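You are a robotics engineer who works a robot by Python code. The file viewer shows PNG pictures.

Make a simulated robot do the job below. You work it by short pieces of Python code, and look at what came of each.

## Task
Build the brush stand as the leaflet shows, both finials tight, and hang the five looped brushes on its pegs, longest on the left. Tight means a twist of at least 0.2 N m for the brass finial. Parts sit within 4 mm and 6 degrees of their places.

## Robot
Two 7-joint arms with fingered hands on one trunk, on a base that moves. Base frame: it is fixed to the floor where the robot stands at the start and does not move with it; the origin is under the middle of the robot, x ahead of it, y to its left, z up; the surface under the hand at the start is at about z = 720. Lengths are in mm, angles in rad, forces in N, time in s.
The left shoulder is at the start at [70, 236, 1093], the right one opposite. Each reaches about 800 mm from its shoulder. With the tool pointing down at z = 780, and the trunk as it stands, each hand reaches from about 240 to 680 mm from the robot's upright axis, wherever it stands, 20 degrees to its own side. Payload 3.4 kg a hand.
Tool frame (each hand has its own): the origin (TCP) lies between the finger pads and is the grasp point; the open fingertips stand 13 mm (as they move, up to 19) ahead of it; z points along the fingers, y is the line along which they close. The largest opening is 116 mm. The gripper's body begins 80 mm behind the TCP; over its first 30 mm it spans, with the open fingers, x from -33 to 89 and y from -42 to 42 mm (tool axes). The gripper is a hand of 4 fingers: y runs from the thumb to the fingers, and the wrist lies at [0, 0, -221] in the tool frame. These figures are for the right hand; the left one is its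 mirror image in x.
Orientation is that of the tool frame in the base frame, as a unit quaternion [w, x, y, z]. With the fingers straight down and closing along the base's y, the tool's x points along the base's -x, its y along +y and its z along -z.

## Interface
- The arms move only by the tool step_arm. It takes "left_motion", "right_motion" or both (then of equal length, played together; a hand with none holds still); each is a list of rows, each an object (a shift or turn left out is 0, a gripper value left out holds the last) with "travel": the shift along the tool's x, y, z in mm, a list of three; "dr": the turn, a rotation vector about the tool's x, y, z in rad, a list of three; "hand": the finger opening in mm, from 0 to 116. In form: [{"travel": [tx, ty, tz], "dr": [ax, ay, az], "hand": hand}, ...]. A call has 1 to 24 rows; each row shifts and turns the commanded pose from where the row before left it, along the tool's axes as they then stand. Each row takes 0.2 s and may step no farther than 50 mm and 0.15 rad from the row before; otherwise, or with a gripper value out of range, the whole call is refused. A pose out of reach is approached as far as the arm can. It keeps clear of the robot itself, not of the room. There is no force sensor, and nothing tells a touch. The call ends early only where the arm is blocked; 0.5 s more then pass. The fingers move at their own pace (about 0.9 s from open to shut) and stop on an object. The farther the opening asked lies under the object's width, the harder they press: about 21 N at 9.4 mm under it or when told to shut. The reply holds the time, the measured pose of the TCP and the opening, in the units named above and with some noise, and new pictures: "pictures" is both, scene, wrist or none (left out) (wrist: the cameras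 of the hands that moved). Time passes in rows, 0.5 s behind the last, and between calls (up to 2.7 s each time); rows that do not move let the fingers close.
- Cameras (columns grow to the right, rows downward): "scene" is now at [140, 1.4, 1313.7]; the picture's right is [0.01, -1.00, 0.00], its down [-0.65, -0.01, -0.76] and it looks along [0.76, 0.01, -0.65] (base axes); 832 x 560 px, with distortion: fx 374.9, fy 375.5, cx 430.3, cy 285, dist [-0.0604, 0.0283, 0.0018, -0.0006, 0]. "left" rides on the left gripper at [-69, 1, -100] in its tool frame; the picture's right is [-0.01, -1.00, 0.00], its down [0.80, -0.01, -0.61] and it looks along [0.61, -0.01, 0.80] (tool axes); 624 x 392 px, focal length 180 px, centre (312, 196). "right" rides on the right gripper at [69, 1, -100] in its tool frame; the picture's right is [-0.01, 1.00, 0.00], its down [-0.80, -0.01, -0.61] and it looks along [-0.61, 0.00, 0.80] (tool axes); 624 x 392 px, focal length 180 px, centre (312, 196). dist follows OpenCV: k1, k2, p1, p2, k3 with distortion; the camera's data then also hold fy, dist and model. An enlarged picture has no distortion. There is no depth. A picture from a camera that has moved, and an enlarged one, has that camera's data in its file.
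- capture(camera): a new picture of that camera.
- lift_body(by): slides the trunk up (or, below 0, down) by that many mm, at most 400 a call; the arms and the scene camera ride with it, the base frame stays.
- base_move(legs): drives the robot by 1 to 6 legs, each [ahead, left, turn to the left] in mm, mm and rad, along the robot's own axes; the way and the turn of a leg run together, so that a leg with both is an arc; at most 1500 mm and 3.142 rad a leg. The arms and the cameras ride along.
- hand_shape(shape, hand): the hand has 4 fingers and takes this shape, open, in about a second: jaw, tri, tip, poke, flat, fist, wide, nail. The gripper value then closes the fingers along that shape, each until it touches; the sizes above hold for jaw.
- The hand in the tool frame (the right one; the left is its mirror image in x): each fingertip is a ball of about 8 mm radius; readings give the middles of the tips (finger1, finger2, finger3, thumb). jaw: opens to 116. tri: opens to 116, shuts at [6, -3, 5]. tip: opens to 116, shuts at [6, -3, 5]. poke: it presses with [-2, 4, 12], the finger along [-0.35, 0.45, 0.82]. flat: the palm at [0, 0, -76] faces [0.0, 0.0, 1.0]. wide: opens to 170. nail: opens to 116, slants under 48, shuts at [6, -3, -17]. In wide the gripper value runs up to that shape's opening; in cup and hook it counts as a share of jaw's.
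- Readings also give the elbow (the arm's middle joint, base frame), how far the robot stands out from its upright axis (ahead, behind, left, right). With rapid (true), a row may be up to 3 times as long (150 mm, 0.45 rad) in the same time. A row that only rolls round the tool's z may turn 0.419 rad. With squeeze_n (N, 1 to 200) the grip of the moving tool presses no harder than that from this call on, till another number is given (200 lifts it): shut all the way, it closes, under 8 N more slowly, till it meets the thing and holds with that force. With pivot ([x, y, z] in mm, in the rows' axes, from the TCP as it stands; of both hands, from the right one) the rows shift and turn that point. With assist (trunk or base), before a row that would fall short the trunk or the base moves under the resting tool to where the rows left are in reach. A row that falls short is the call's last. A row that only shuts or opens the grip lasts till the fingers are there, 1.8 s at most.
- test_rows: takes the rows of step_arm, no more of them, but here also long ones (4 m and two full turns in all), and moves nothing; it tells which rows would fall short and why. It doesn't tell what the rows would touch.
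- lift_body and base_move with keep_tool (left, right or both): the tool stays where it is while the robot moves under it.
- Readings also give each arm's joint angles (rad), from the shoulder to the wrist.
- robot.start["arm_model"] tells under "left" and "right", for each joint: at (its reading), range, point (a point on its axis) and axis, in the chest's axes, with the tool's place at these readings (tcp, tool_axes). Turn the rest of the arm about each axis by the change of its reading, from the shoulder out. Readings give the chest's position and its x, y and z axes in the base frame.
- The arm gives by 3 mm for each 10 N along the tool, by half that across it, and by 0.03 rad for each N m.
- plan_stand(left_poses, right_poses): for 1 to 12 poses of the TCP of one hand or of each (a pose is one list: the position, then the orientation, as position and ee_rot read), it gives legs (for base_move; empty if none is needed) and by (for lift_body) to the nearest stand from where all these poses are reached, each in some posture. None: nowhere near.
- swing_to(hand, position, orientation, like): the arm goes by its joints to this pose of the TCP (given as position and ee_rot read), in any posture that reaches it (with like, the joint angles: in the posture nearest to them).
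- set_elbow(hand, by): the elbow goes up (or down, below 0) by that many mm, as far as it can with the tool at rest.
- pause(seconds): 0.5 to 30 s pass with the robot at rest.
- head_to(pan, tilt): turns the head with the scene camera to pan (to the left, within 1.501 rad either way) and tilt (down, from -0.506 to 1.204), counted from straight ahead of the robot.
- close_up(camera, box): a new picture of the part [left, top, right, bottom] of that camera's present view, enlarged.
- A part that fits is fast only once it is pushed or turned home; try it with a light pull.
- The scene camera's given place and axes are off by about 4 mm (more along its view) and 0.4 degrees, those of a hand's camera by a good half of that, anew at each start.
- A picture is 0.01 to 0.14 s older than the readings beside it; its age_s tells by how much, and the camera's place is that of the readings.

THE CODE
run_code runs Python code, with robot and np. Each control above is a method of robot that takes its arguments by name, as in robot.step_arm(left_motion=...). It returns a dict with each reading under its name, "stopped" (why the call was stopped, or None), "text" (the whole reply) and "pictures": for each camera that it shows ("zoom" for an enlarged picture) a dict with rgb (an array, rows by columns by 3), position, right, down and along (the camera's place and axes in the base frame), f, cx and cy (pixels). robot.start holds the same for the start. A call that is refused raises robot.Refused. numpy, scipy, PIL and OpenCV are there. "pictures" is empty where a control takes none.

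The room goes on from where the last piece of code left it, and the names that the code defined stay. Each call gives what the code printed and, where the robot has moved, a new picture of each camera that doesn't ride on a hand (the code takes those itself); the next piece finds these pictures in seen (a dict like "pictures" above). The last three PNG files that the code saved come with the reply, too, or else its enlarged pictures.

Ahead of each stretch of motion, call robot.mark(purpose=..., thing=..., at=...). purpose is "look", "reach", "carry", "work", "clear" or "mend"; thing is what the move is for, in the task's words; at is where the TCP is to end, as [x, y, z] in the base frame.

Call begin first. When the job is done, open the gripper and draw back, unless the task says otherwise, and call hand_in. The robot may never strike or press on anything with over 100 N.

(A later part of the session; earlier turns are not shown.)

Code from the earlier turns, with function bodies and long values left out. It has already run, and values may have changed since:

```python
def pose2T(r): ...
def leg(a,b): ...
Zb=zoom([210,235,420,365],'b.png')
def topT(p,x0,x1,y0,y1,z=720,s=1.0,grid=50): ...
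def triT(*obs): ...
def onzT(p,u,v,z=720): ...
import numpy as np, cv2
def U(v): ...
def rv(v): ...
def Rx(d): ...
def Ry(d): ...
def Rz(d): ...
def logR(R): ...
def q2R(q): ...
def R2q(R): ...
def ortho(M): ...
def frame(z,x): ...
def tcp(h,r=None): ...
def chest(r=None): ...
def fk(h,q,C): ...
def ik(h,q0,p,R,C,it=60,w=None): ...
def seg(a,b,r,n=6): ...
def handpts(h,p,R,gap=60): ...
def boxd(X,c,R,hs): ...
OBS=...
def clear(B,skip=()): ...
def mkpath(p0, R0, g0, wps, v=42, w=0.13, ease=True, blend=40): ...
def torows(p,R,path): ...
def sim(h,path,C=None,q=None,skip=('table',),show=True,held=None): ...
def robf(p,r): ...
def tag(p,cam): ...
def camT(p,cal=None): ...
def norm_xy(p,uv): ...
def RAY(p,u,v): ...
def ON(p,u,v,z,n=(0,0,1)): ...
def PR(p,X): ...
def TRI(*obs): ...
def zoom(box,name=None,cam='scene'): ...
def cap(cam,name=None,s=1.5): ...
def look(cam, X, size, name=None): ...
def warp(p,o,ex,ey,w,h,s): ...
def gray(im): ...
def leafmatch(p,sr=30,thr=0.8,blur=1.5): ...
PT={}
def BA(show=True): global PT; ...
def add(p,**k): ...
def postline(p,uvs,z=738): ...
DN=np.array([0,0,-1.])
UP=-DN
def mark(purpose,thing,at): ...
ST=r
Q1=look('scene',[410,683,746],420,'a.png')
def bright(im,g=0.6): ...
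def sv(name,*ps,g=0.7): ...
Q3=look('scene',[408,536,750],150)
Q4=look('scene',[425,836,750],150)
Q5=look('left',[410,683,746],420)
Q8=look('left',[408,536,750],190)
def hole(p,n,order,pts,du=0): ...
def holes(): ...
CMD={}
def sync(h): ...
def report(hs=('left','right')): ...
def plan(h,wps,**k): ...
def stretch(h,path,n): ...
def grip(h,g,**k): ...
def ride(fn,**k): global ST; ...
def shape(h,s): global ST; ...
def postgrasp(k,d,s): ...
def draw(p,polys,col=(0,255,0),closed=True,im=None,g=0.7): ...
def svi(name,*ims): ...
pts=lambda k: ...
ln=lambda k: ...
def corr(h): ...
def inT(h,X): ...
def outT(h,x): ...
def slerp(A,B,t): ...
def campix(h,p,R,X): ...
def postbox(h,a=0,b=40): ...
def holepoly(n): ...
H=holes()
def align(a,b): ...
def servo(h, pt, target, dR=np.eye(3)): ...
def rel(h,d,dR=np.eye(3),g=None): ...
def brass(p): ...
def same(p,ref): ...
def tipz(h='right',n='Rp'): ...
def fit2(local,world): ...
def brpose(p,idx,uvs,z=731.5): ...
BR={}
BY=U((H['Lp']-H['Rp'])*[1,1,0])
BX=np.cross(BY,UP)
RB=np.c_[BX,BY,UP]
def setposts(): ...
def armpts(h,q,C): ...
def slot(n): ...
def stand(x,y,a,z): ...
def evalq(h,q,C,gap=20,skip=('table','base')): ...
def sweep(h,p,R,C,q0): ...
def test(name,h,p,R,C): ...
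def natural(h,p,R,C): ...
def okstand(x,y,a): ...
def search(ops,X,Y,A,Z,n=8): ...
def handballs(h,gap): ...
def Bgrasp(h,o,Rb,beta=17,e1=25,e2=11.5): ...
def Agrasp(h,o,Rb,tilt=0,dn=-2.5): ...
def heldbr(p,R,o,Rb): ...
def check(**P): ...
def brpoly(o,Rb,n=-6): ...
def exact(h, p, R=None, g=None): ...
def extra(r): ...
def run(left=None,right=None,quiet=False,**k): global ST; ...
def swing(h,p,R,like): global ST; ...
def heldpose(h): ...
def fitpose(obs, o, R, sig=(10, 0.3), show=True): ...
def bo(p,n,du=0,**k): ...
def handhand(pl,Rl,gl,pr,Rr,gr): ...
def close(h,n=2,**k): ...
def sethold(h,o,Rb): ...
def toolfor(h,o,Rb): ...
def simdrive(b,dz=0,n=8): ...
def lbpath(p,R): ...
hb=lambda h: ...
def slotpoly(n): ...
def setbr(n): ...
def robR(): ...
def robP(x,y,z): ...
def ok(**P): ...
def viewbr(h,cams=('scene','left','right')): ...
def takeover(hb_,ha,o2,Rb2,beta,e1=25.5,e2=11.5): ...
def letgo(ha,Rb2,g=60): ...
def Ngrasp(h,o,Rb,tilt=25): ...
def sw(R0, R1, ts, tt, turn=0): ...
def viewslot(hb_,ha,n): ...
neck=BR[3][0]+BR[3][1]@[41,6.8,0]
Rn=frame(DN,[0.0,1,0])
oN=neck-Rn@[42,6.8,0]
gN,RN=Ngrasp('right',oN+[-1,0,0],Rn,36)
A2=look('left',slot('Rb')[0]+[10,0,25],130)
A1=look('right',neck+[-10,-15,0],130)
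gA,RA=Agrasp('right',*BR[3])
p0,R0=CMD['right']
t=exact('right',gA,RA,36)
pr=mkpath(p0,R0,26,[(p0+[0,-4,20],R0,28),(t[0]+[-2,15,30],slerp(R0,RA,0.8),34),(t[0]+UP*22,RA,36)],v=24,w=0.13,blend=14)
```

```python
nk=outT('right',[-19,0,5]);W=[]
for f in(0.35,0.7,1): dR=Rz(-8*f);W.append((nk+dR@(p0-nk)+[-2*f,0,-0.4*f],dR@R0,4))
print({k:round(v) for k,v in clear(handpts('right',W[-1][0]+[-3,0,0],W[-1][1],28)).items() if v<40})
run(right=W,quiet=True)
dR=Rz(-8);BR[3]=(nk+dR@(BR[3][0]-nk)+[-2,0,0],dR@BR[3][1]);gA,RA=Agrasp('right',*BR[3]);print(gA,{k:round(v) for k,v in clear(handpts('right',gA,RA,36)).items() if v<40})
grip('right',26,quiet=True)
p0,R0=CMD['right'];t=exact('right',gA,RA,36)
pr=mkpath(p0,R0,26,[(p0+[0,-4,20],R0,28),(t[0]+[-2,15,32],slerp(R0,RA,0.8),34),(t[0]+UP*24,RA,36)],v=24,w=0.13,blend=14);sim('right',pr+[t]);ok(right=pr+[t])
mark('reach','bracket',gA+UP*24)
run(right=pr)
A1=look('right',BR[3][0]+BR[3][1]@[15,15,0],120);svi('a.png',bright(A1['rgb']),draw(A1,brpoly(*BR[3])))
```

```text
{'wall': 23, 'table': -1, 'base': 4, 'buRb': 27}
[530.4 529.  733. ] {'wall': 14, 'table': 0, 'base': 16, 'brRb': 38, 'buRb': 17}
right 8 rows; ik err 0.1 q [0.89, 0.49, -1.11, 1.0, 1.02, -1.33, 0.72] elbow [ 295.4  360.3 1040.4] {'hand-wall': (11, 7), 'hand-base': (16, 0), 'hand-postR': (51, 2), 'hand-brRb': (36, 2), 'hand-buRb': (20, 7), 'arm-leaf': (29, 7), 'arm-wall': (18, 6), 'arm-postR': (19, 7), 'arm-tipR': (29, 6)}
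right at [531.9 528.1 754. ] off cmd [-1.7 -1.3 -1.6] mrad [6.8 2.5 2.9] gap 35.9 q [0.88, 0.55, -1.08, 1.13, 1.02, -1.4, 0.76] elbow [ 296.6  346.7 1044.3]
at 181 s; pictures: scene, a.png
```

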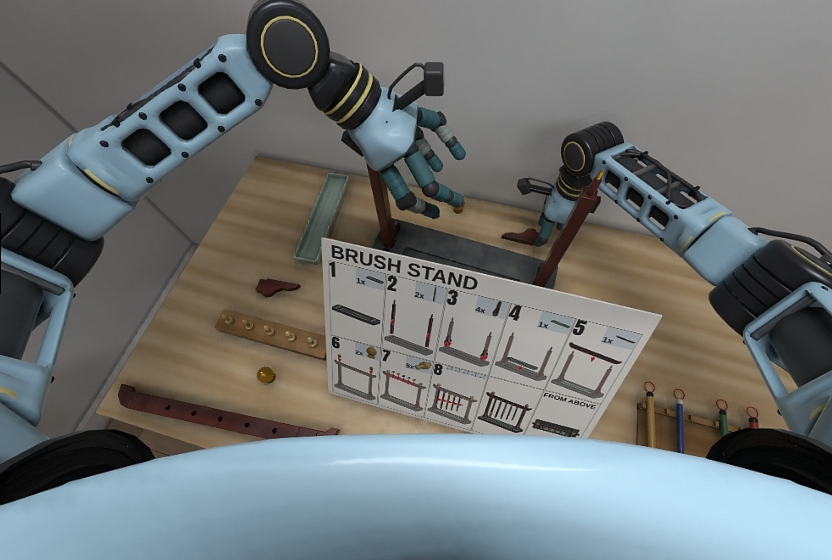

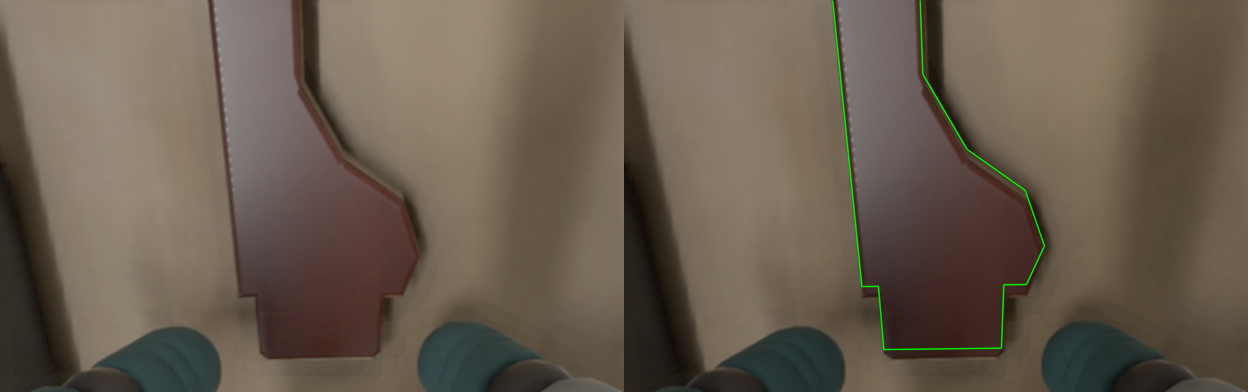

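```python
BR[3]=brpose(A1,[1,2,3,4,5,6,7,8,9],[(239,295),(256,295),(260,358),(379,356),(384,296),(404,294),(419,256),(402,200),(342,160)])
gA,RA=Agrasp('right',*BR[3]);t=exact('right',gA+BR[3][1][:,0]*0.5,RA,35)
mark('reach','bracket',gA)
run(right=plan('right',[t],v=14));print(gA)
close('right');print(ST['right_fingertips']);sethold('right',*BR[3])
mark('carry','bracket',gA+UP*50)
run(right=plan('right',[rel('right',[-4,-6,50])],v=25))
o_,R_=heldpose('right');A1=look('right',o_+R_@[15,15,0],120);svi('a.png',draw(A1,brpoly(o_,R_)),bright(cap('right')['rgb']))
e1=U([0,1,1]);e2=np.array([1,0,0.]);Rh=robR()@Rz(-5)@np.c_[e1,e2,np.cross(e1,e2)];oh=robP(360,-10,1120);print(oh)
hA=toolfor('right',oh,Rh);hB=Bgrasp('left',oh,Rh,16)
R0=CMD['right'][1]
pr=plan('right',[(np.array([500,410,880.]),slerp(R0,hA[1],0.25)),(np.array([420,390,1050.]),slerp(R0,hA[1],0.7)),(np.array([335,500,1135.]),hA[1]),hA],v=42)
R0=CMD['left'][1];print(np.degrees(logR(hB[1]@R0.T)))
pl=plan('left',[(np.array([330,740,1130.]),slerp(R0,hB[1],0.35),50),(hB[0]-hB[1][:,2]*70,hB[1],38)],w=0.14)
qr=sim('right',pr,held=hb('right'));ql=sim('left',pl);sim('left',mkpath(*pl[-1],[hB]),q=ql)
n=max(len(pl),len(pr));print([round(handhand(*a,*b_)) for a,b_ in zip(stretch('left',pl,n),stretch('right',pr,n))]);check(left=pl+[(*hB,38)],right=pr)
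```

```text
bracket [515.4 554.3] [  1.7 100.    0. ] [100.   -1.7   0. ] err 0.7
right at [529.7 530.  733.9] off cmd [-2.7  1.2 -0.7] mrad [4.4 1.  1.1] gap 36.1 q [0.86, 0.52, -1.08, 1.07, 1.0, -1.35, 0.74] elbow [ 287.8  351.7 1038. ]
[530.7 527.  733. ]
right at [530.6 528.6 733.5] off cmd [-1.8 -0.2 -1.1] mrad [ 7.2  4.5 -0.9] gap 14.5 q [0.86, 0.52, -1.08, 1.07, 1.0, -1.35, 0.74] elbow [ 287.8  351.7 1038. ]
[[19.0, 18.4, 4.2], [-18.9, 6.5, 4.2], [-18.7, -4.0, 3.8], [17.0, -17.9, 3.9]]
held [ 25.4 -15.6   8.3] [[1.0, 0.0, -0.01], [-0.0, 1.0, 0.0], [0.01, -0.0, 1.0]]
right at [526.2 522.1 782.2] off cmd [-2.2 -0.7 -2.4] mrad [4.8 3.  1.1] gap 14.5 q [0.9, 0.62, -1.08, 1.25, 1.05, -1.46, 0.8] elbow [ 295.2  328.7 1051.9]
[ 291.   705.3 1120. ]
[-4.3 69.9 56.7]
right 18 rows; ik err 0.1 q [1.06, 0.87, -0.76, 2.25, 1.74, -1.31, 1.35] elbow [ 294.   267.1 1115.4] {'hand-wall': (31, 0), 'hand-base': (59, 0), 'hand-postR': (58, 0), 'hand-brRb': (47, 0), 'hand-buRb': (56, 0), 'arm-wall': (26, 0), 'arm-postR': (45, 0), 'arm-tipR': (49, 0), 'held-base': (55, 0), 'held-postR': (44, 6), 'held-tipR': (49, 6), 'held-buRb': (56, 0)}
left 13 rows; ik err 0.1 q [1.49, 0.67, -1.01, 1.6, 2.25, -1.64, 2.49] elbow [ 131.3 1070.9 1188.1] {'hand-leaf': (53, 0), 'hand-postL': (52, 0), 'hand-tipL': (40, 0)}
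left 4 rows; ik err 0.1 q [1.4, 0.64, -1.07, 1.75, 2.16, -1.47, 2.54] elbow [ 136.  1065.  1166.5] {}
[186, 206, 234, 263, 280, 286, 291, 299, 297, 276, 246, 216, 184, 153, 125, 100, 80, 71]
['every row is in reach']
['every row is in reach']
at 185 s; pictures: scene, a.png
```

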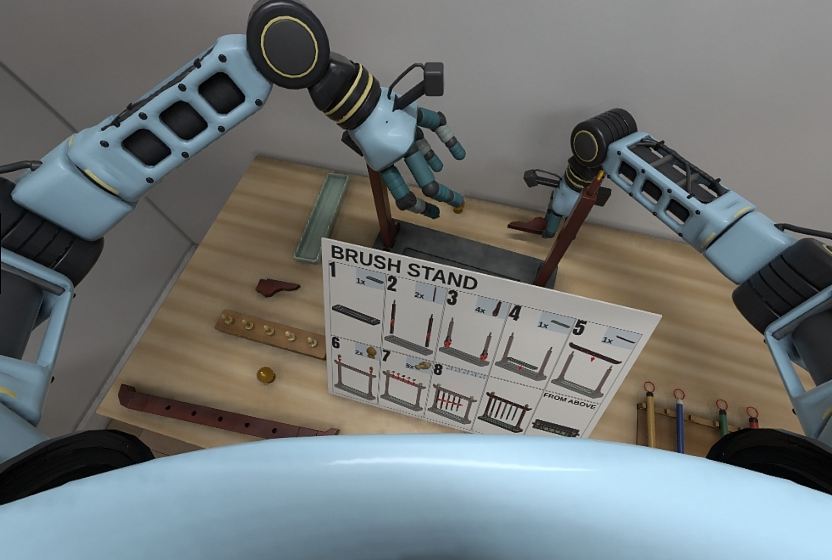

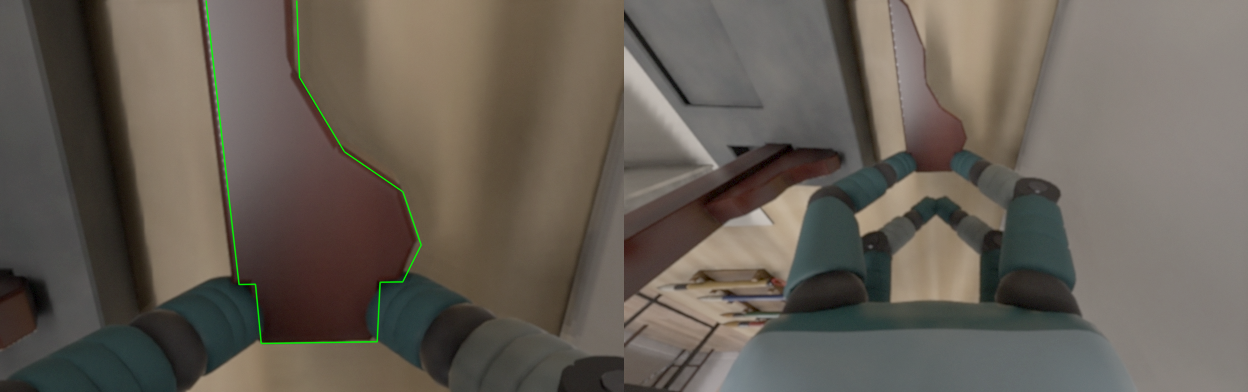

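```python
mark('carry','bracket',hA[0])
run(left=pl,right=pr)
A1,A2,A3=viewbr('right')
```

```text
left at [ 329.   775.7 1184.9] off cmd [-0.  -2.1  0.3] mrad [ 3.2 -6.4 -4.9] gap 39.0 q [1.5, 0.67, -1.01, 1.61, 2.25, -1.64, 2.5] elbow [ 132.9 1073.  1188.2]
right at [ 308.1  682.1 1106.8] off cmd [-2.6 -2.7 -0.9] mrad [ 3.6  5.3 10.3] gap 14.5 q [1.1, 0.91, -0.8, 2.26, 1.78, -1.27, 1.34] elbow [ 289.3  258.  1124.3]
at 190 s; pictures: scene, a.png, b.png
```

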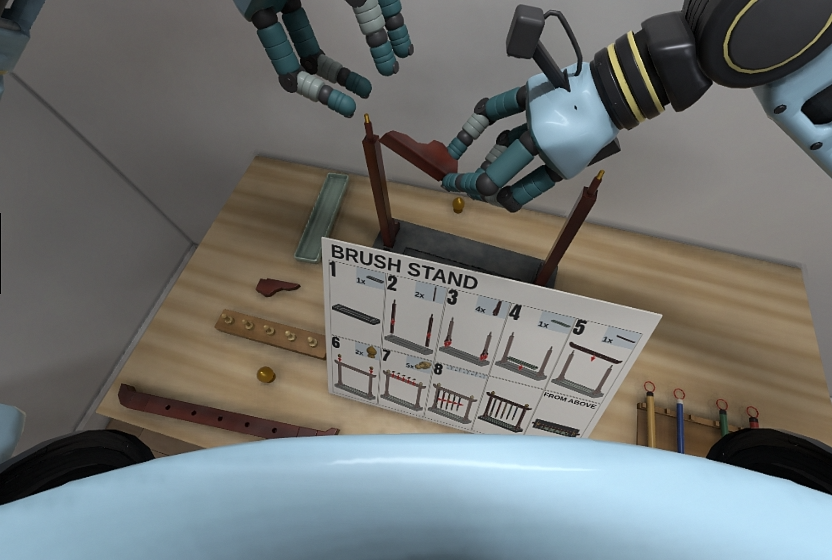

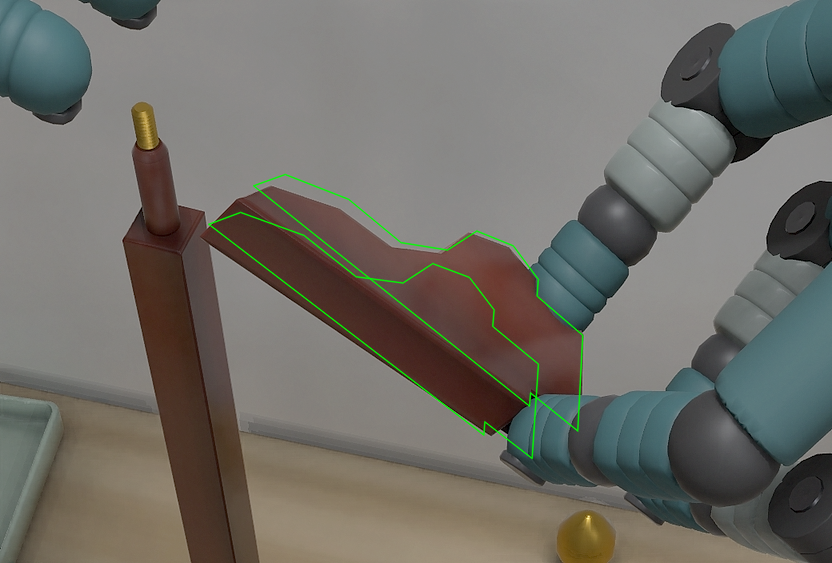

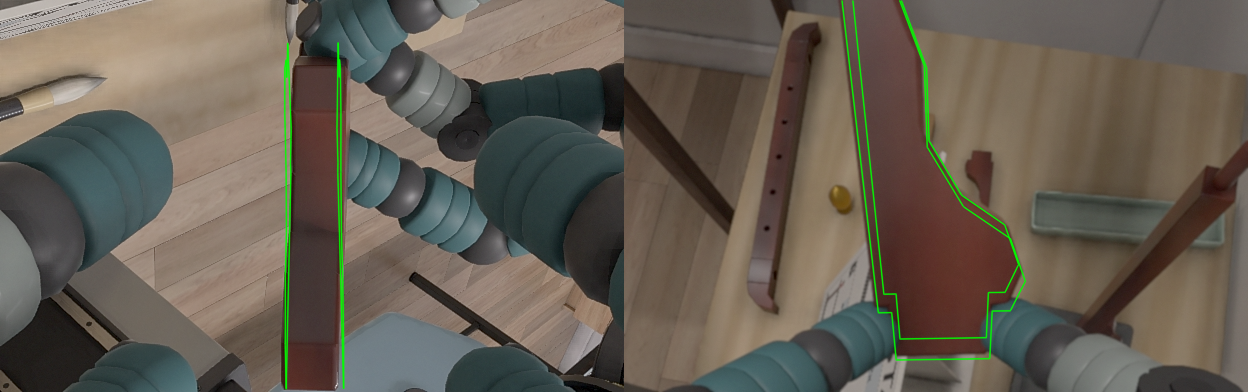

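```python
ob=bo(A2,6,p0=(283,390),p12=(285,345),p10=(291,229),p8=(294,111),p7=(296,65))+bo(A2,-6,p0=(337,390),p12=(338,345),p10=(341,229),p8=(345,111),p7=(346,65))
ob+=bo(A3,-6,624,p3=(894,355),p4=(988,353),p7=(1020,276),p8=(1003,226),p10=(927,143),p11=(924,64),p1=(875,305))
ob+=bo(A1,-6,p0=(240,198),p11=(342,207),p8=(474,232),p4=(582,336))+bo(A1,6,p0=(203,238),p1=(490,436))
o2,Rb2=fitpose(ob,*heldpose('right'))
takeover('left','right',o2,Rb2,16,26,12)
assert 18<ST['left_fingertips'][1][1]-ST['left_fingertips'][2][1]<28
letgo('right',Rb2,80)
A1,A2,A3=viewbr('left')
```

```text
shift [0.2 0.  1.6] turn deg [-4.5  0.2 -0.3] errs [0.8 0.8 1.7 1.1 1.3 0.2 0.5 1.3 0.9 1.2 0.4 1.4 1.4 2.9 0.8 0.7 1.1 1.4 1.  1.  0.4 2.  2.6]
hands apart 6.2
left 5 rows; ik err 0.2 q [1.42, 0.64, -1.07, 1.76, 2.15, -1.49, 2.5] elbow [ 136.8 1063.9 1168.5] {}
left at [ 316.2  726.4 1138.2] off cmd [ 0.3 -0.9  0.6] mrad [-0.9 -1.1 -1.4] gap 2.9 q [1.42, 0.64, -1.08, 1.77, 2.15, -1.47, 2.5] elbow [ 135.8 1065.8 1171.5]
[[-19.3, 4.5, 2.5], [18.8, 9.2, 4.2], [18.9, -12.6, 4.0], [-18.1, -3.9, 3.1]]
held [23.5 -0.7 33.9] [[0.28, -0.96, 0.0], [-0.0, 0.0, 1.0], [-0.96, -0.28, -0.0]]
right at [ 317.7  635.6 1139. ] off cmd [-1.8 -2.5  1.3] mrad [ 5.4  5.1 10.1] gap 79.2 q [1.08, 1.05, -0.66, 2.26, 1.96, -1.33, 1.24] elbow [ 269.7  224.7 1143.7]
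at 196 s; pictures: scene, a.png, b.png
```

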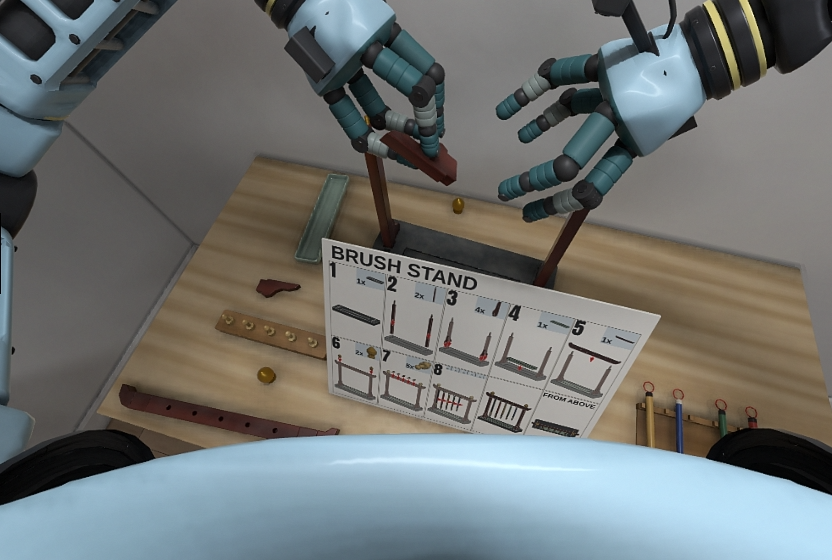

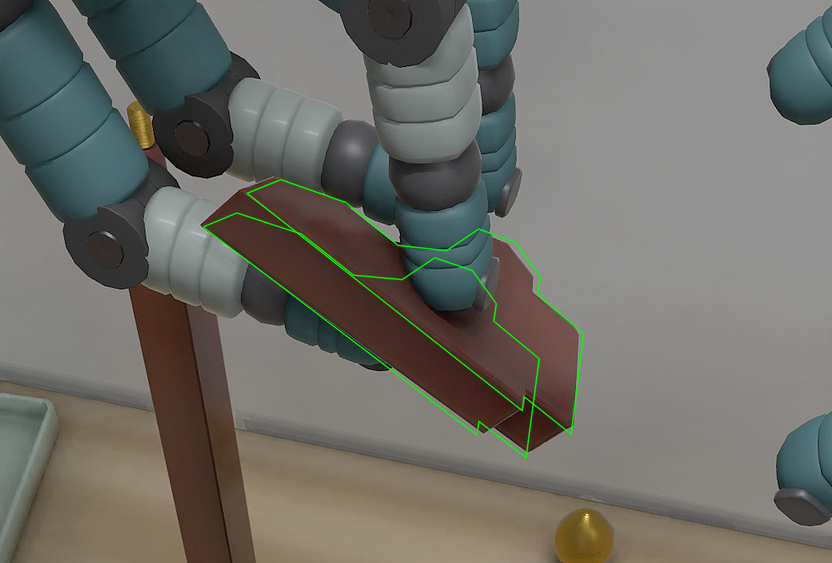

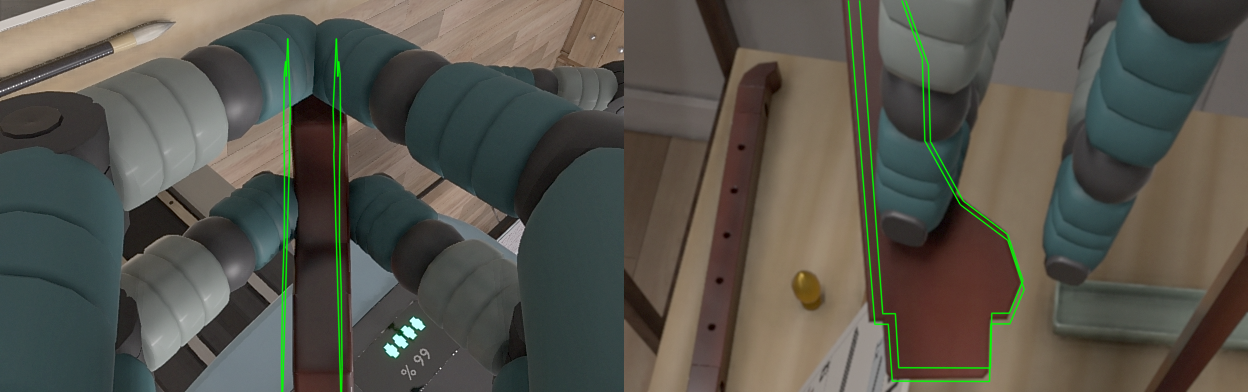

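```python
ob=bo(A2,6,p8=(295,126),p10=(295,246),p12=(294,374))+bo(A2,-6,p8=(347,126),p10=(350,246),p12=(352,374))
ob+=bo(A3,-6,624,p1=(868,319),p3=(888,377),p4=(988,377),p5=(990,321),p6=(1007,320),p7=(1022,283),p8=(1005,234))
sethold('left',*fitpose(ob,*heldpose('left'),sig=(3,0.05)))
H0={n:np.mean([PT[n+o] for o in('bl','br','fr','fl')],0) for n in('Rp','Lp')};c0=(H0['Rp']+H0['Lp'])/2;y0=U((H0['Lp']-H0['Rp'])*[1,1,0]);RB0=np.c_[np.cross(y0,UP),y0,UP]
print('edges',[(ON(p,*uv,749.3)-c0)@RB0 for p,uv in[(Q5,(200,268)),(Q5,(400,283)),(Q1,(400,161)),(Q1,(765,300)),(Q1,(60,260))]])
print('recess',[(ON(p,*uv,749.3)-c0)@RB0 for p,uv in[(Q3,(236,264)),(Q4,(609,270)),(Q4,(566,546)),(Q8,(753-624,354))]], 'floor',(ON(Q3,150,274,(c0+RB0[:,0]*2)@RB0[:,0],RB0[:,0])-c0)@RB0)
print('tray',[ON(Zb,*uv,733) for uv in [(361,72),(428,69),(397,335),(320,337)]],ON(Zb,360,347,719.5))
def setbase(c,yaw):
    global BX,BY,RB,BC
    RB=Rz(yaw);BX,BY=RB[:,0],RB[:,1];BC=np.array([c[0],c[1],749.5]);H['Rp']=BC-BY*150;H['Lp']=BC+BY*150;setposts();OBS['base']=(BC-UP*15,RB,[58,180,15])
    for n in('Rf','Rb','Lf','Lb'):
        if 'br'+n in OBS: setbr(n)
c_now=(H['Rp']+H['Lp']+[1,0,0])/2;yaw_now=np.degrees(np.arctan2(-(H['Lp']-H['Rp'])[0],(H['Lp']-H['Rp'])[1]));print(c_now,yaw_now)
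setbase([448,686],0)
Rt=frame(DN,[0,-1,0])
ops=[('left',*Bgrasp('left',*slot('Lf'),16)),('right',*Bgrasp('right',*slot('Rf'),16)),('left',*Agrasp('left',*BR[1])),('left',np.array([470,1003,735.]),frame(DN,[-1,0,0])),('left',np.array([422,686,760.]),frame(DN,[0,1,0]))]
for h,p,R in ops: print(p,{k:round(v) for k,v in clear(handpts(h,p,R,14)).items() if v<40})
search(ops,[-20,-40,-60],[620,660,700],[-10,0,10],[1188,1240,1290,1340],10);
setbase(c_now,yaw_now)
```

```text
shift [ 1.5 -0.6 -2.3] turn deg [0.3 0.2 0.1] errs [0.4 0.4 0.2 0.8 0.4 0.4 0.5 0.1 0.4 0.6 0.2 0.2 0.1]
held [24.5 -2.9 32.6] [[0.27, -0.96, 0.01], [-0.0, 0.01, 1.0], [-0.96, -0.27, -0.0]]
edges [array([-59.3,  60.3,   0.2]), array([-58.9, -84.6,   0.2]), array([58.5, 10.5,  0.2]), array([  -8.6, -178.9,    0.2]), array([ -8.5, 178.4,   0.2])]
recess [array([   2.4, -116.9,    0.2]), array([  2.1, 116.5,   0.2]), array([-51.5, 116.7,   0.2]), array([ -49.5, -115.2,    0.2])] floor [   2.  -101.7   -5.5]
tray [array([ 583.8, 1035.1,  733. ]), array([586.4, 985.8, 733. ]), array([357. , 967.1, 733. ]), array([ 355.9, 1017.2,  733. ])] [356.1 995.  719.5]
[417.7 685.4 749.6] -2.957722038453852
[406.8 836.  773.6] {'table': 35, 'base': 6, 'postL': 5, 'brLb': 25, 'buLb': 25}
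[406.8 536.  773.6] {'strut': 25, 'table': 35, 'base': 6, 'postR': 5, 'brRb': 25, 'buRb': 25}
[ 280.  1076.4  733. ] {'table': 0}
[ 470. 1003.  735.] {'wall': 38, 'table': 2}
[422. 686. 760.] {'table': 26, 'base': -3}
(9, (-20, 700, 0, 1290), [9, 9, 167, 88, 41])
(8, (-20, 660, 0, 1240), [8, 8, 165, 88, 27])
(8, (-20, 660, 0, 1290), [9, 8, 165, 91, 40])
(8, (-40, 700, 0, 1290), [9, 8, 166, 90, 38])
(7, (-20, 620, 0, 1290), [7, 8, 164, 93, 39])
(7, (-40, 660, 0, 1290), [7, 9, 165, 93, 37])
(7, (-60, 700, 0, 1290), [7, 7, 166, 93, 36])
(6, (-20, 700, 0, 1240), [9, 6, 167, 86, 28])
(6, (-40, 660, -10, 1340), [9, 6, 165, 94, 56])
(5, (-20, 620, 0, 1240), [5, 8, 164, 91, 26])
at 196 s; pictures: none, as the robot has not moved
```

```python
b=[-28,690,0];simdrive(b,100)
mark('carry','bracket',[400,836,800])
ride(robot.lift_body,by=100)
ride(robot.base_move,legs=[leg(pose2T(ST),b)]);report()
tl=11;Rp_=frame([np.sin(np.radians(tl)),0,-np.cos(np.radians(tl))],[0,1,0]);print(Rp_[:,1])
def pushpose(X): return np.array([X,676,738.5])-Rp_@[0,-66,5]
pa,pb=pushpose(344),pushpose(455-59-7.5)
o,Rb=(np.array([444.8,836,749.5]),np.c_[UP,[-1,0,0],[0,-1,0]]);tpl=toolfor('left',o+UP*20,Rb)
p0,R0=CMD['right'];pr=plan('right',[(np.array([385,640,1080.]),slerp(R0,Rp_,0.45),100),(pa+[12,0,150],Rp_,116),(pa+UP*40,Rp_,116),(pa,Rp_,116)],v=42)
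p0,R0=CMD['left'];M=(align(R0[:,2],tpl[1][:,2])@R0).T@tpl[1];print(np.degrees(np.arctan2(M[1,0],M[0,0])))
sim('right',pr+[(pb,Rp_,116)]);check(right=pr+[(pb,Rp_,116)])
```

```text
drive {} okstand True
robot [-58.9 620.    0.3] 0.267 chest z 1286.8
robot [-26.  689.8  -0. ] -0.003 chest z 1287.2
left at [ 360.7  692.9 1239. ] off cmd [ 1.2 -1.6  0.3] mrad [-1.1 -0.8 -1.4] gap 2.9 q [1.44, 0.65, -1.09, 1.77, 2.17, -1.47, 2.5] elbow [ 278.1 1068.4 1274.7]
right at [ 338.   604.  1237.3] off cmd [-2.4 -1.9  1.3] mrad [ 6.6  3.4 10.1] gap 79.6 q [1.11, 1.06, -0.68, 2.25, 1.98, -1.33, 1.24] elbow [ 182.4  225.  1240.5]
[ 1.  -0.   0.2]
171.00206568566088
right 15 rows; ik err 0.1 q [0.89, 0.1, -1.61, 1.01, 0.82, -1.06, 1.13] elbow [ 253.4  454.4 1112.5] {'hand-leaf': (43, 7), 'hand-strut': (28, 12), 'hand-base': (-20, 14), 'hand-tipR': (53, 6), 'hand-postL': (54, 14), 'arm-leaf': (11, 13), 'arm-postR': (27, 14), 'arm-tipR': (29, 14)}
['every row is in reach']
at 200 s; pictures: scene
```

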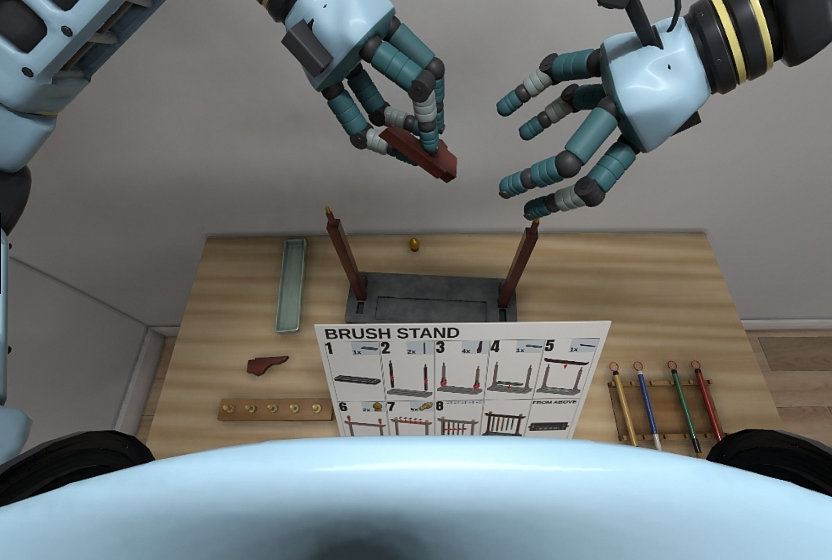

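```python
tl=9;Rp_=frame([np.sin(np.radians(tl)),0,-np.cos(np.radians(tl))],[0,1,0])
def pushpose(X): return np.array([X,676,741])-Rp_@[0,-66,5]
pa,pb=pushpose(344),pushpose(455-59-7.5)
p0,R0=CMD['right'];pr=plan('right',[(np.array([375,610,1170.]),slerp(R0,Rp_,0.2),90),(np.array([405,645,1040.]),slerp(R0,Rp_,0.6),105),(pa+[12,0,150],Rp_,116),(pa+[2,0,45],Rp_,116)],v=42)
p0,R0=CMD['left'];R1=tpl[1]
pl=plan('left',[(np.array([365,900,1190.]),sw(R0,R1,0.05,0.35)),(np.array([375,985,1040.]),sw(R0,R1,0.35,0.7)),(np.array([400,965,890.]),sw(R0,R1,0.8,1))],v=42,w=0.145)
sim('left',pl,held=hb('left'));sim('right',pr+[(pa,Rp_,116),(pb,Rp_,116)]);ok(left=pl,right=pr+[(pa,Rp_,116),(pb,Rp_,116)])
pr=[(*CMD['right'],80)]*4+stretch('right',pr,len(pl)-4)
print([round(handhand(*a,*b_)) for a,b_ in zip(pl,pr)])
mark('reach','stone base',pa)
run(left=pl,right=pr)
sim('right',[(pa,Rp_,116),(pb,Rp_,116)]);print(ST['right_fingertips'])
```

```text
left 23 rows; ik err 0.0 q [0.61, 1.18, -1.06, 1.93, 1.13, -1.11, -0.88] elbow [ 129.  1169.2 1193. ] {}
right 15 rows; ik err 0.1 q [0.89, 0.08, -1.6, 0.97, 0.87, -1.07, 1.08] elbow [ 254.4  459.5 1113.9] {'hand-leaf': (48, 7), 'hand-strut': (30, 13), 'hand-base': (-17, 14), 'hand-tipR': (51, 6), 'hand-postL': (54, 14), 'arm-leaf': (16, 13), 'arm-postR': (24, 14), 'arm-tipR': (26, 14)}
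[61, 88, 116, 143, 170, 193, 216, 233, 241, 245, 240, 237, 231, 224, 216, 202, 184, 172, 163, 159, 155, 153, 153]
left at [403.2 963.2 888.2] off cmd [ 3.2 -1.8 -1.8] mrad [-4.8  2.7  1.9] gap 3.0 q [0.62, 1.18, -1.07, 1.94, 1.13, -1.1, -0.87] elbow [ 131.1 1171.6 1194. ]
right at [407.3 679.4 802.9] off cmd [-3.1  3.4  1.6] mrad [ 2.8  2.3 10.5] gap 115.6 q [0.91, 0.25, -1.59, 1.41, 0.8, -1.25, 1.27] elbow [ 257.4  414.7 1122.3]
right 2 rows; ik err 0.1 q [0.88, 0.09, -1.58, 0.98, 0.85, -1.07, 1.08] elbow [ 255.2  458.  1112.5] {'hand-strut': (30, 0), 'hand-base': (-17, 1), 'hand-postL': (54, 1), 'arm-leaf': (16, 0), 'arm-postR': (23, 1), 'arm-tipR': (26, 1)}
[[18.5, 66.3, 4.7], [-18.9, 66.2, 3.6], [-18.5, -66.1, 4.7], [18.6, -66.0, 4.0]]
at 206 s; pictures: scene
```

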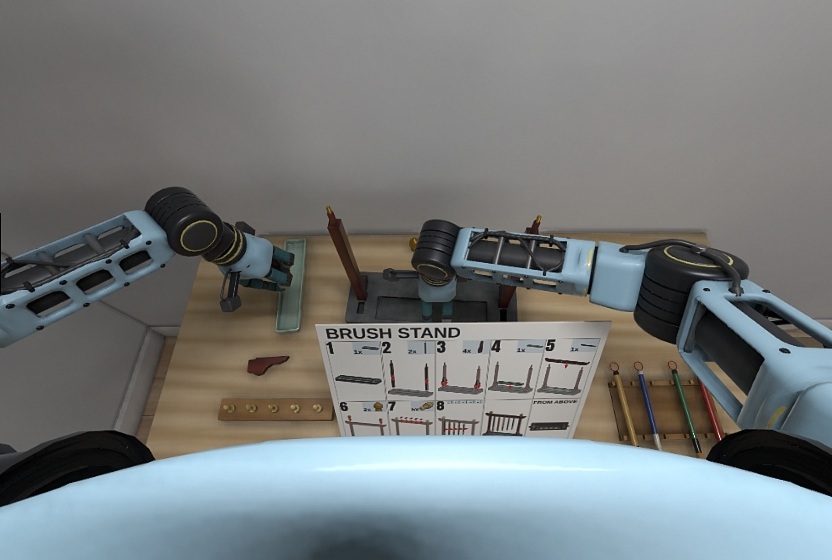

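```python
for h in('left','right'): sync(h)
run(right=plan('right',[(pa+[0,0,12],Rp_),(pa,Rp_)],v=20,blend=6))
mark('work','stone base',pb)
run(right=plan('right',[(pb+[1.5,0,0],Rp_)],v=8));print(ST['right_fingertips'],outT('right',[0,-66,5]))
A1=look('scene',[450,836,750],150);A2=look('scene',[450,536,750],150);sv('a.png',A1,A2)
```

```text
right at [408.2 675.1 757.2] off cmd [-0.2 -0.9  0.9] mrad [ 0.7 -1.2  2. ] gap 115.6 q [0.86, 0.19, -1.64, 1.23, 0.77, -1.13, 1.25] elbow [ 246.6  428.  1106.6]
right at [450.2 674.5 755.7] off cmd [-4.2 -1.5 -0.6] mrad [0.8 9.  4. ] gap 115.6 q [0.88, 0.1, -1.58, 1.0, 0.86, -1.08, 1.08] elbow [ 251.8  455.5 1113.9]
[[18.5, 66.3, 4.7], [-18.9, 66.2, 3.6], [-18.4, -66.3, 3.7], [18.6, -64.8, 5.0]] [385.6 674.3 741. ]
at 210 s; pictures: scene, a.png
```

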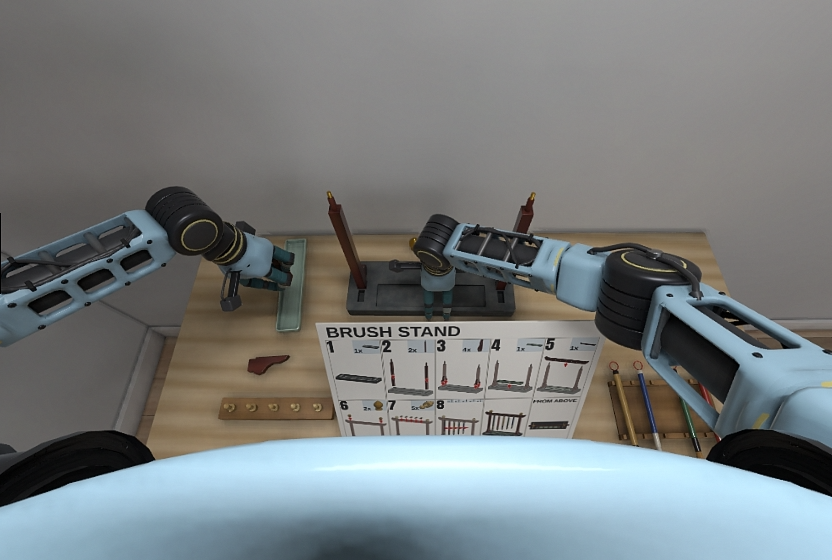

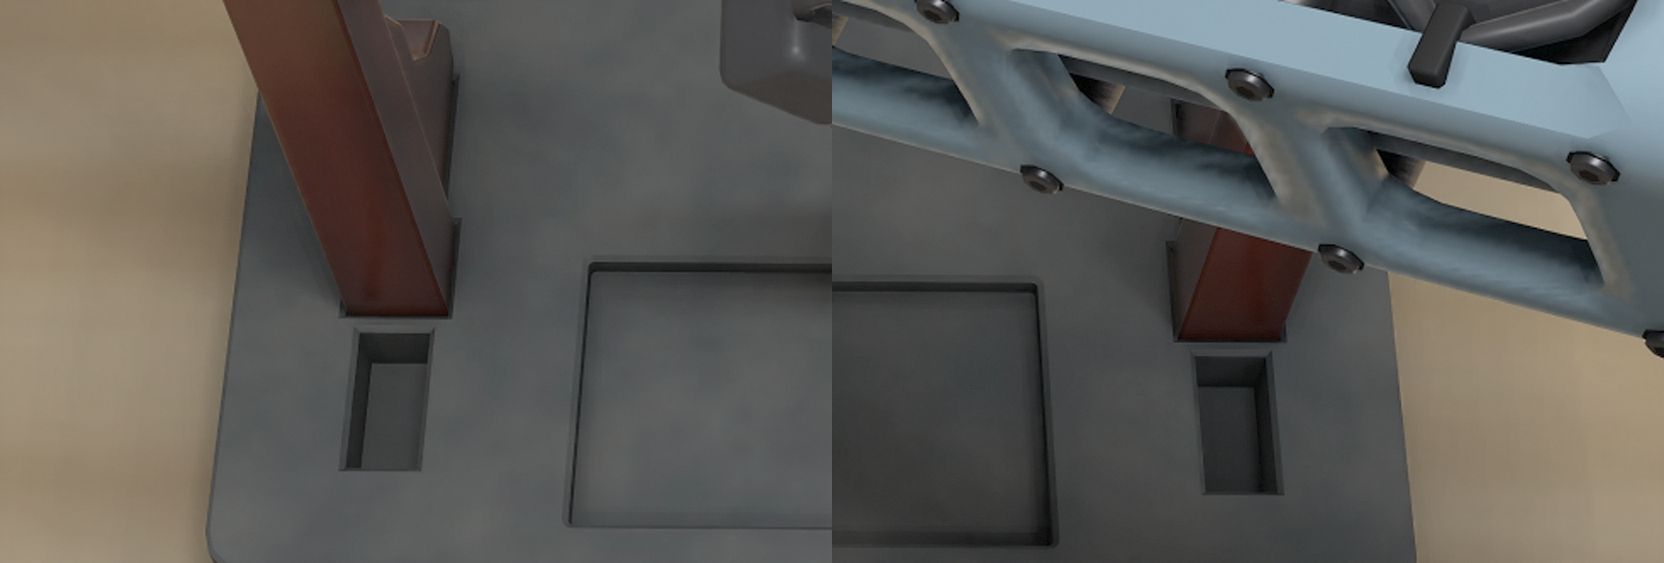

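```python
sl=np.mean([ON(A1,*uv,749.5) for uv in[(354,326),(435,327),(421,471),(339,470)]],0);sr=np.mean([ON(A2,u-832,v,749.5) for u,v in[(1193,351),(1273,351),(1283,495),(1202,494)]],0)
d=sl-sr;yaw=np.degrees(np.arctan2(-d[0],d[1]));setbase((sl+sr)/2+Rz(yaw)[:,0]*26,yaw);print(BC,yaw,np.linalg.norm(d))
o,Rb=slot('Lf');tp=toolfor('left',o+UP*19,Rb)
pv=np.array([405,690,930.]);Rv=frame([0.3,0.6,-0.74],UP);print(campix('right',pv,Rv,o+Rb@[10,15,0]))
p0,R0=CMD['right'];pr=plan('right',[(p0+[-12,0,3],R0),(p0+[-22,0,60],R0,100),(np.array([415,680,880.]),slerp(R0,Rv,0.5),80),(pv,Rv,70)],v=30,blend=16)
pl=plan('left',[(tp[0]+[-3,55,42],tp[1]),(tp[0]+[-2.5,10,9],tp[1]),(tp[0]+[-1,0,0],tp[1])],v=28,w=0.1,blend=20)
sim('right',pr);sim('left',pl,held=hb('left'));ok(left=pl,right=pr)
n=max(len(pl),len(pr));print([round(handhand(*a,*b_)) for a,b_ in zip(stretch('left',pl,n),stretch('right',pr,n))])
```

```text
[450.3 689.2 749.5] -0.9508850086375487 299.9245416922037
[283.8 116.2 335.4]
right 11 rows; ik err 0.2 q [0.71, 0.73, -1.26, 1.96, 0.87, -0.78, 1.61] elbow [ 191.2  292.  1127.3] {'hand-leaf': (51, 10), 'hand-base': (4, 0), 'hand-postR': (55, 8), 'hand-tipR': (58, 7), 'arm-leaf': (37, 0), 'arm-postR': (53, 0), 'arm-tipR': (42, 6)}
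left 8 rows; ik err 0.1 q [0.58, 0.66, -1.27, 1.69, 0.52, -1.19, -0.5] elbow [ 178.7 1073.3 1098.7] {'hand-leaf': (42, 4), 'hand-base': (25, 7), 'hand-postL': (7, 7), 'hand-tipL': (59, 5), 'hand-brLb': (26, 7), 'hand-buLb': (32, 7), 'arm-leaf': (13, 7), 'arm-postL': (39, 7), 'arm-tipL': (43, 7), 'held-table': (34, 7), 'held-base': (5, 7), 'held-postL': (0, 7), 'held-brLb': (21, 7), 'held-buLb': (22, 7)}
[149, 129, 116, 119, 117, 122, 109, 93, 79, 71, 69]
at 210 s; pictures: scene
```

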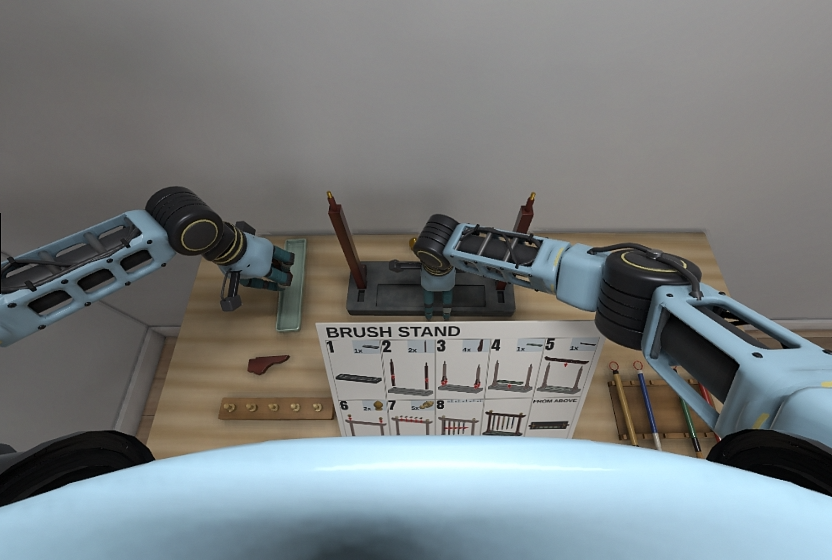

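```python
mark('carry','bracket',tp[0])
run(left=pl,right=pr)
A2,A3=viewslot('left','right','Lf')
A1=look('scene',o+Rb@[8,15,0],90);o_,R_=heldpose('left');svi('c.png',draw(A1,brpoly(o_,R_,6)+brpoly(o_,R_)+slotpoly('Lf')))
```

```text
left at [408.3 836.7 793.4] off cmd [-0.7 -0.4  0.2] mrad [ 3.1  0.2 -0.9] gap 3.0 q [0.57, 0.67, -1.26, 1.72, 0.51, -1.2, -0.5] elbow [ 177.  1074.  1097.7]
right at [404.7 689.4 930.7] off cmd [-0.3 -0.6  0.7] mrad [-3.8  2.1 -2.5] gap 70.7 q [0.73, 0.74, -1.28, 1.98, 0.85, -0.79, 1.64] elbow [ 194.7  289.9 1125.5]
held-slot [-1.7 -0.4 19.2]
side seen n 1.0 own cam p8 n=+6,-6 [[272.0, 220.0], [355.0, 219.0]]
at 213 s; pictures: scene, a.png, b.png, c.png
```

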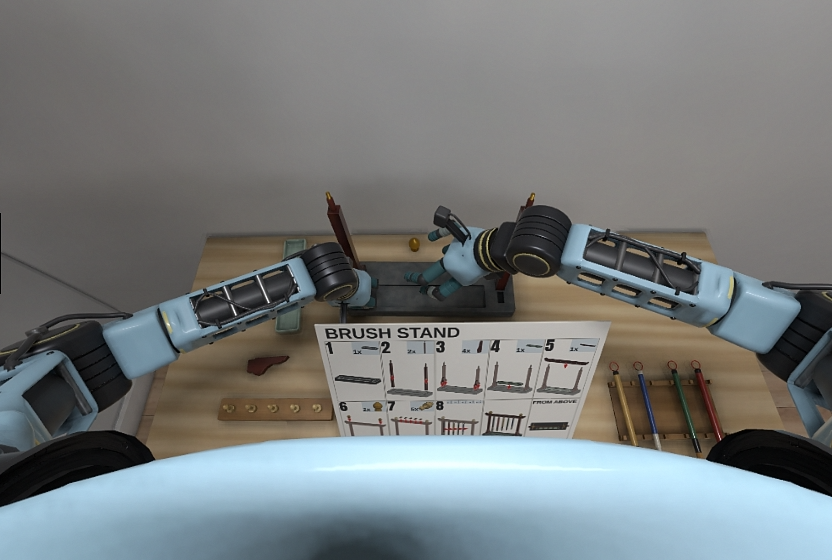

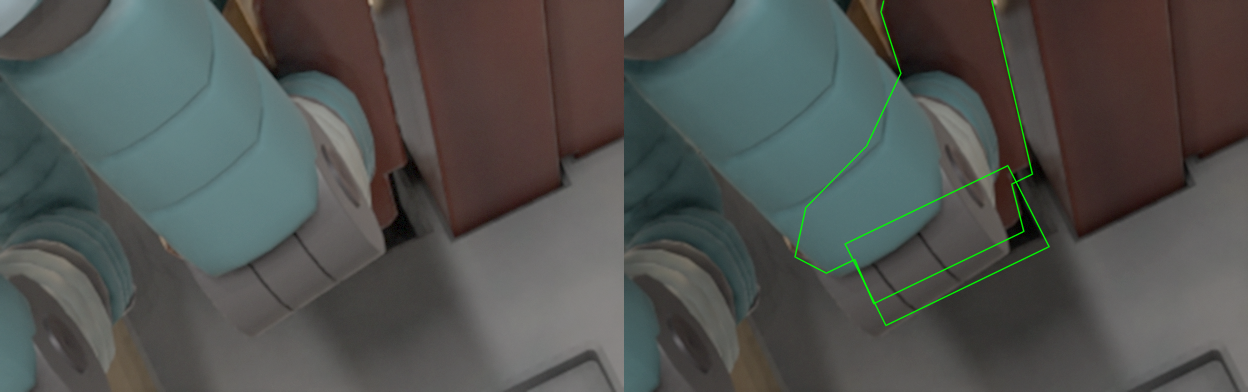

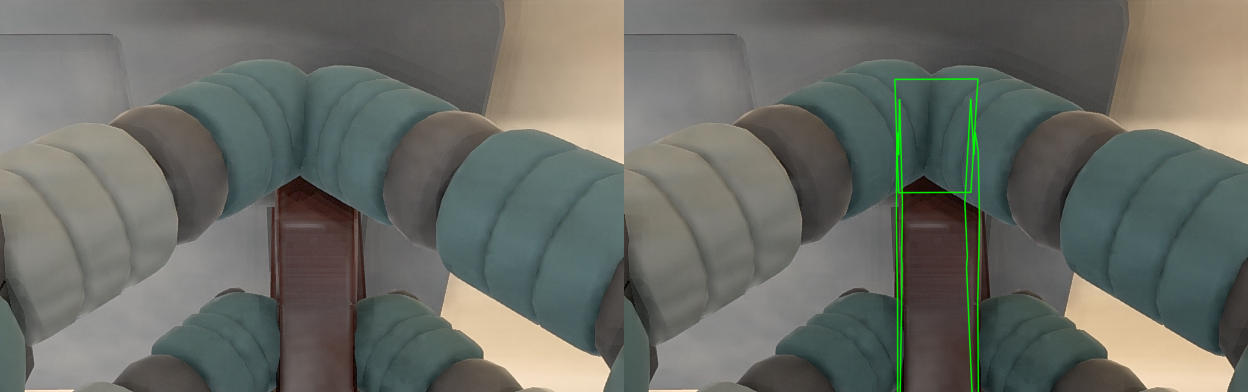

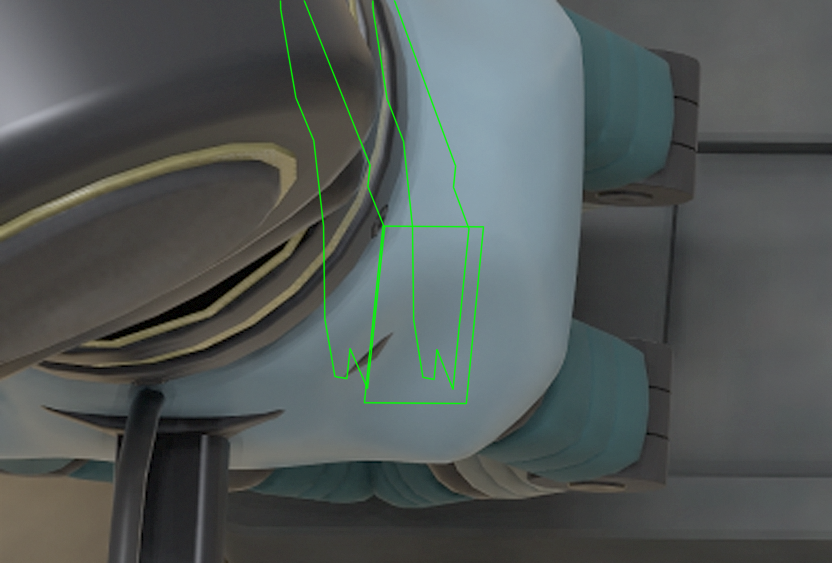

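```python
def slotfit(hb_,n,ob,obs):
    o,Rb=slot(n);o4,R4=fitpose(ob,*heldpose(hb_),sig=(3,0.015));os_,Rs=fitpose(obs,o,Rb,sig=(3,0.003))
    tb=o4+R4@[-13.5,15.8,0];sc=os_+Rs@[0,15.8,0];print('tenon-slot',(tb-sc)@RB,'tilt deg',np.degrees(logR(R4@Rs.T))@RB);sethold(hb_,o4,R4);return tb,sc,Rs@R4.T,os_
ob=bo(A2,6,p3=(398,221),p2=(388,174),p1=(407,165),p7=(162,243))+bo(A3,6,p8=(279,226))+bo(A3,-6,p8=(356,226))
obs=[(A2,[0,2,7.2],(428,236)),(A2,[0,0,10.2],(453,240)),(A2,[0,-20.4,10.2],(570,186)),(A3,[0,0,10.2],(268,207)),(A3,[0,0,-10.2],(366,206))]
tb,sc,dR,os_=slotfit('left','Lf',ob,obs)
```

```text
shift [ 1.2 -0.3 -0.7] turn deg [-0.5 -0.1  0.1] errs [0.1 0.3 0.1 0.8 0.1 0.8]
shift [ 0.5 -1.6 -1.3] turn deg [ 0.  0. -0.] errs [0.6 0.7 0.1 0.3 0.2]
tenon-slot [-3.  -0.8  6.5] tilt deg [ 0.3 -0.1 -0.5]
held [25.1 -3.6 31.5] [[0.27, -0.96, -0.0], [-0.0, -0.0, 1.0], [-0.96, -0.27, -0.0]]
at 213 s; pictures: none, as the robot has not moved
```

```python
t=servo('left',tb,sc+UP*3+BX*-0.1+BY*-0.2,dR)
mark('work','bracket',t[0]-UP*17)
run(left=[(*t,0)]+[(t[0]-UP*d,t[1],0) for d in(1,3,5.5,7.5)])
A2=look('right',o+Rb@[8,5,0],70);A3=look('left',o+Rb@[14,15,0],110);sv('a.png',A2,A3,g=0.55)
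```

```text
left at [411.4 836.2 786.7] off cmd [-0.6 -1.5  4.5] mrad [  7.9 -10.5  -2.8] gap 3.4 q [0.56, 0.65, -1.26, 1.68, 0.5, -1.18, -0.5] elbow [ 179.3 1071.1 1096.2]
at 214 s; pictures: scene, a.png
```

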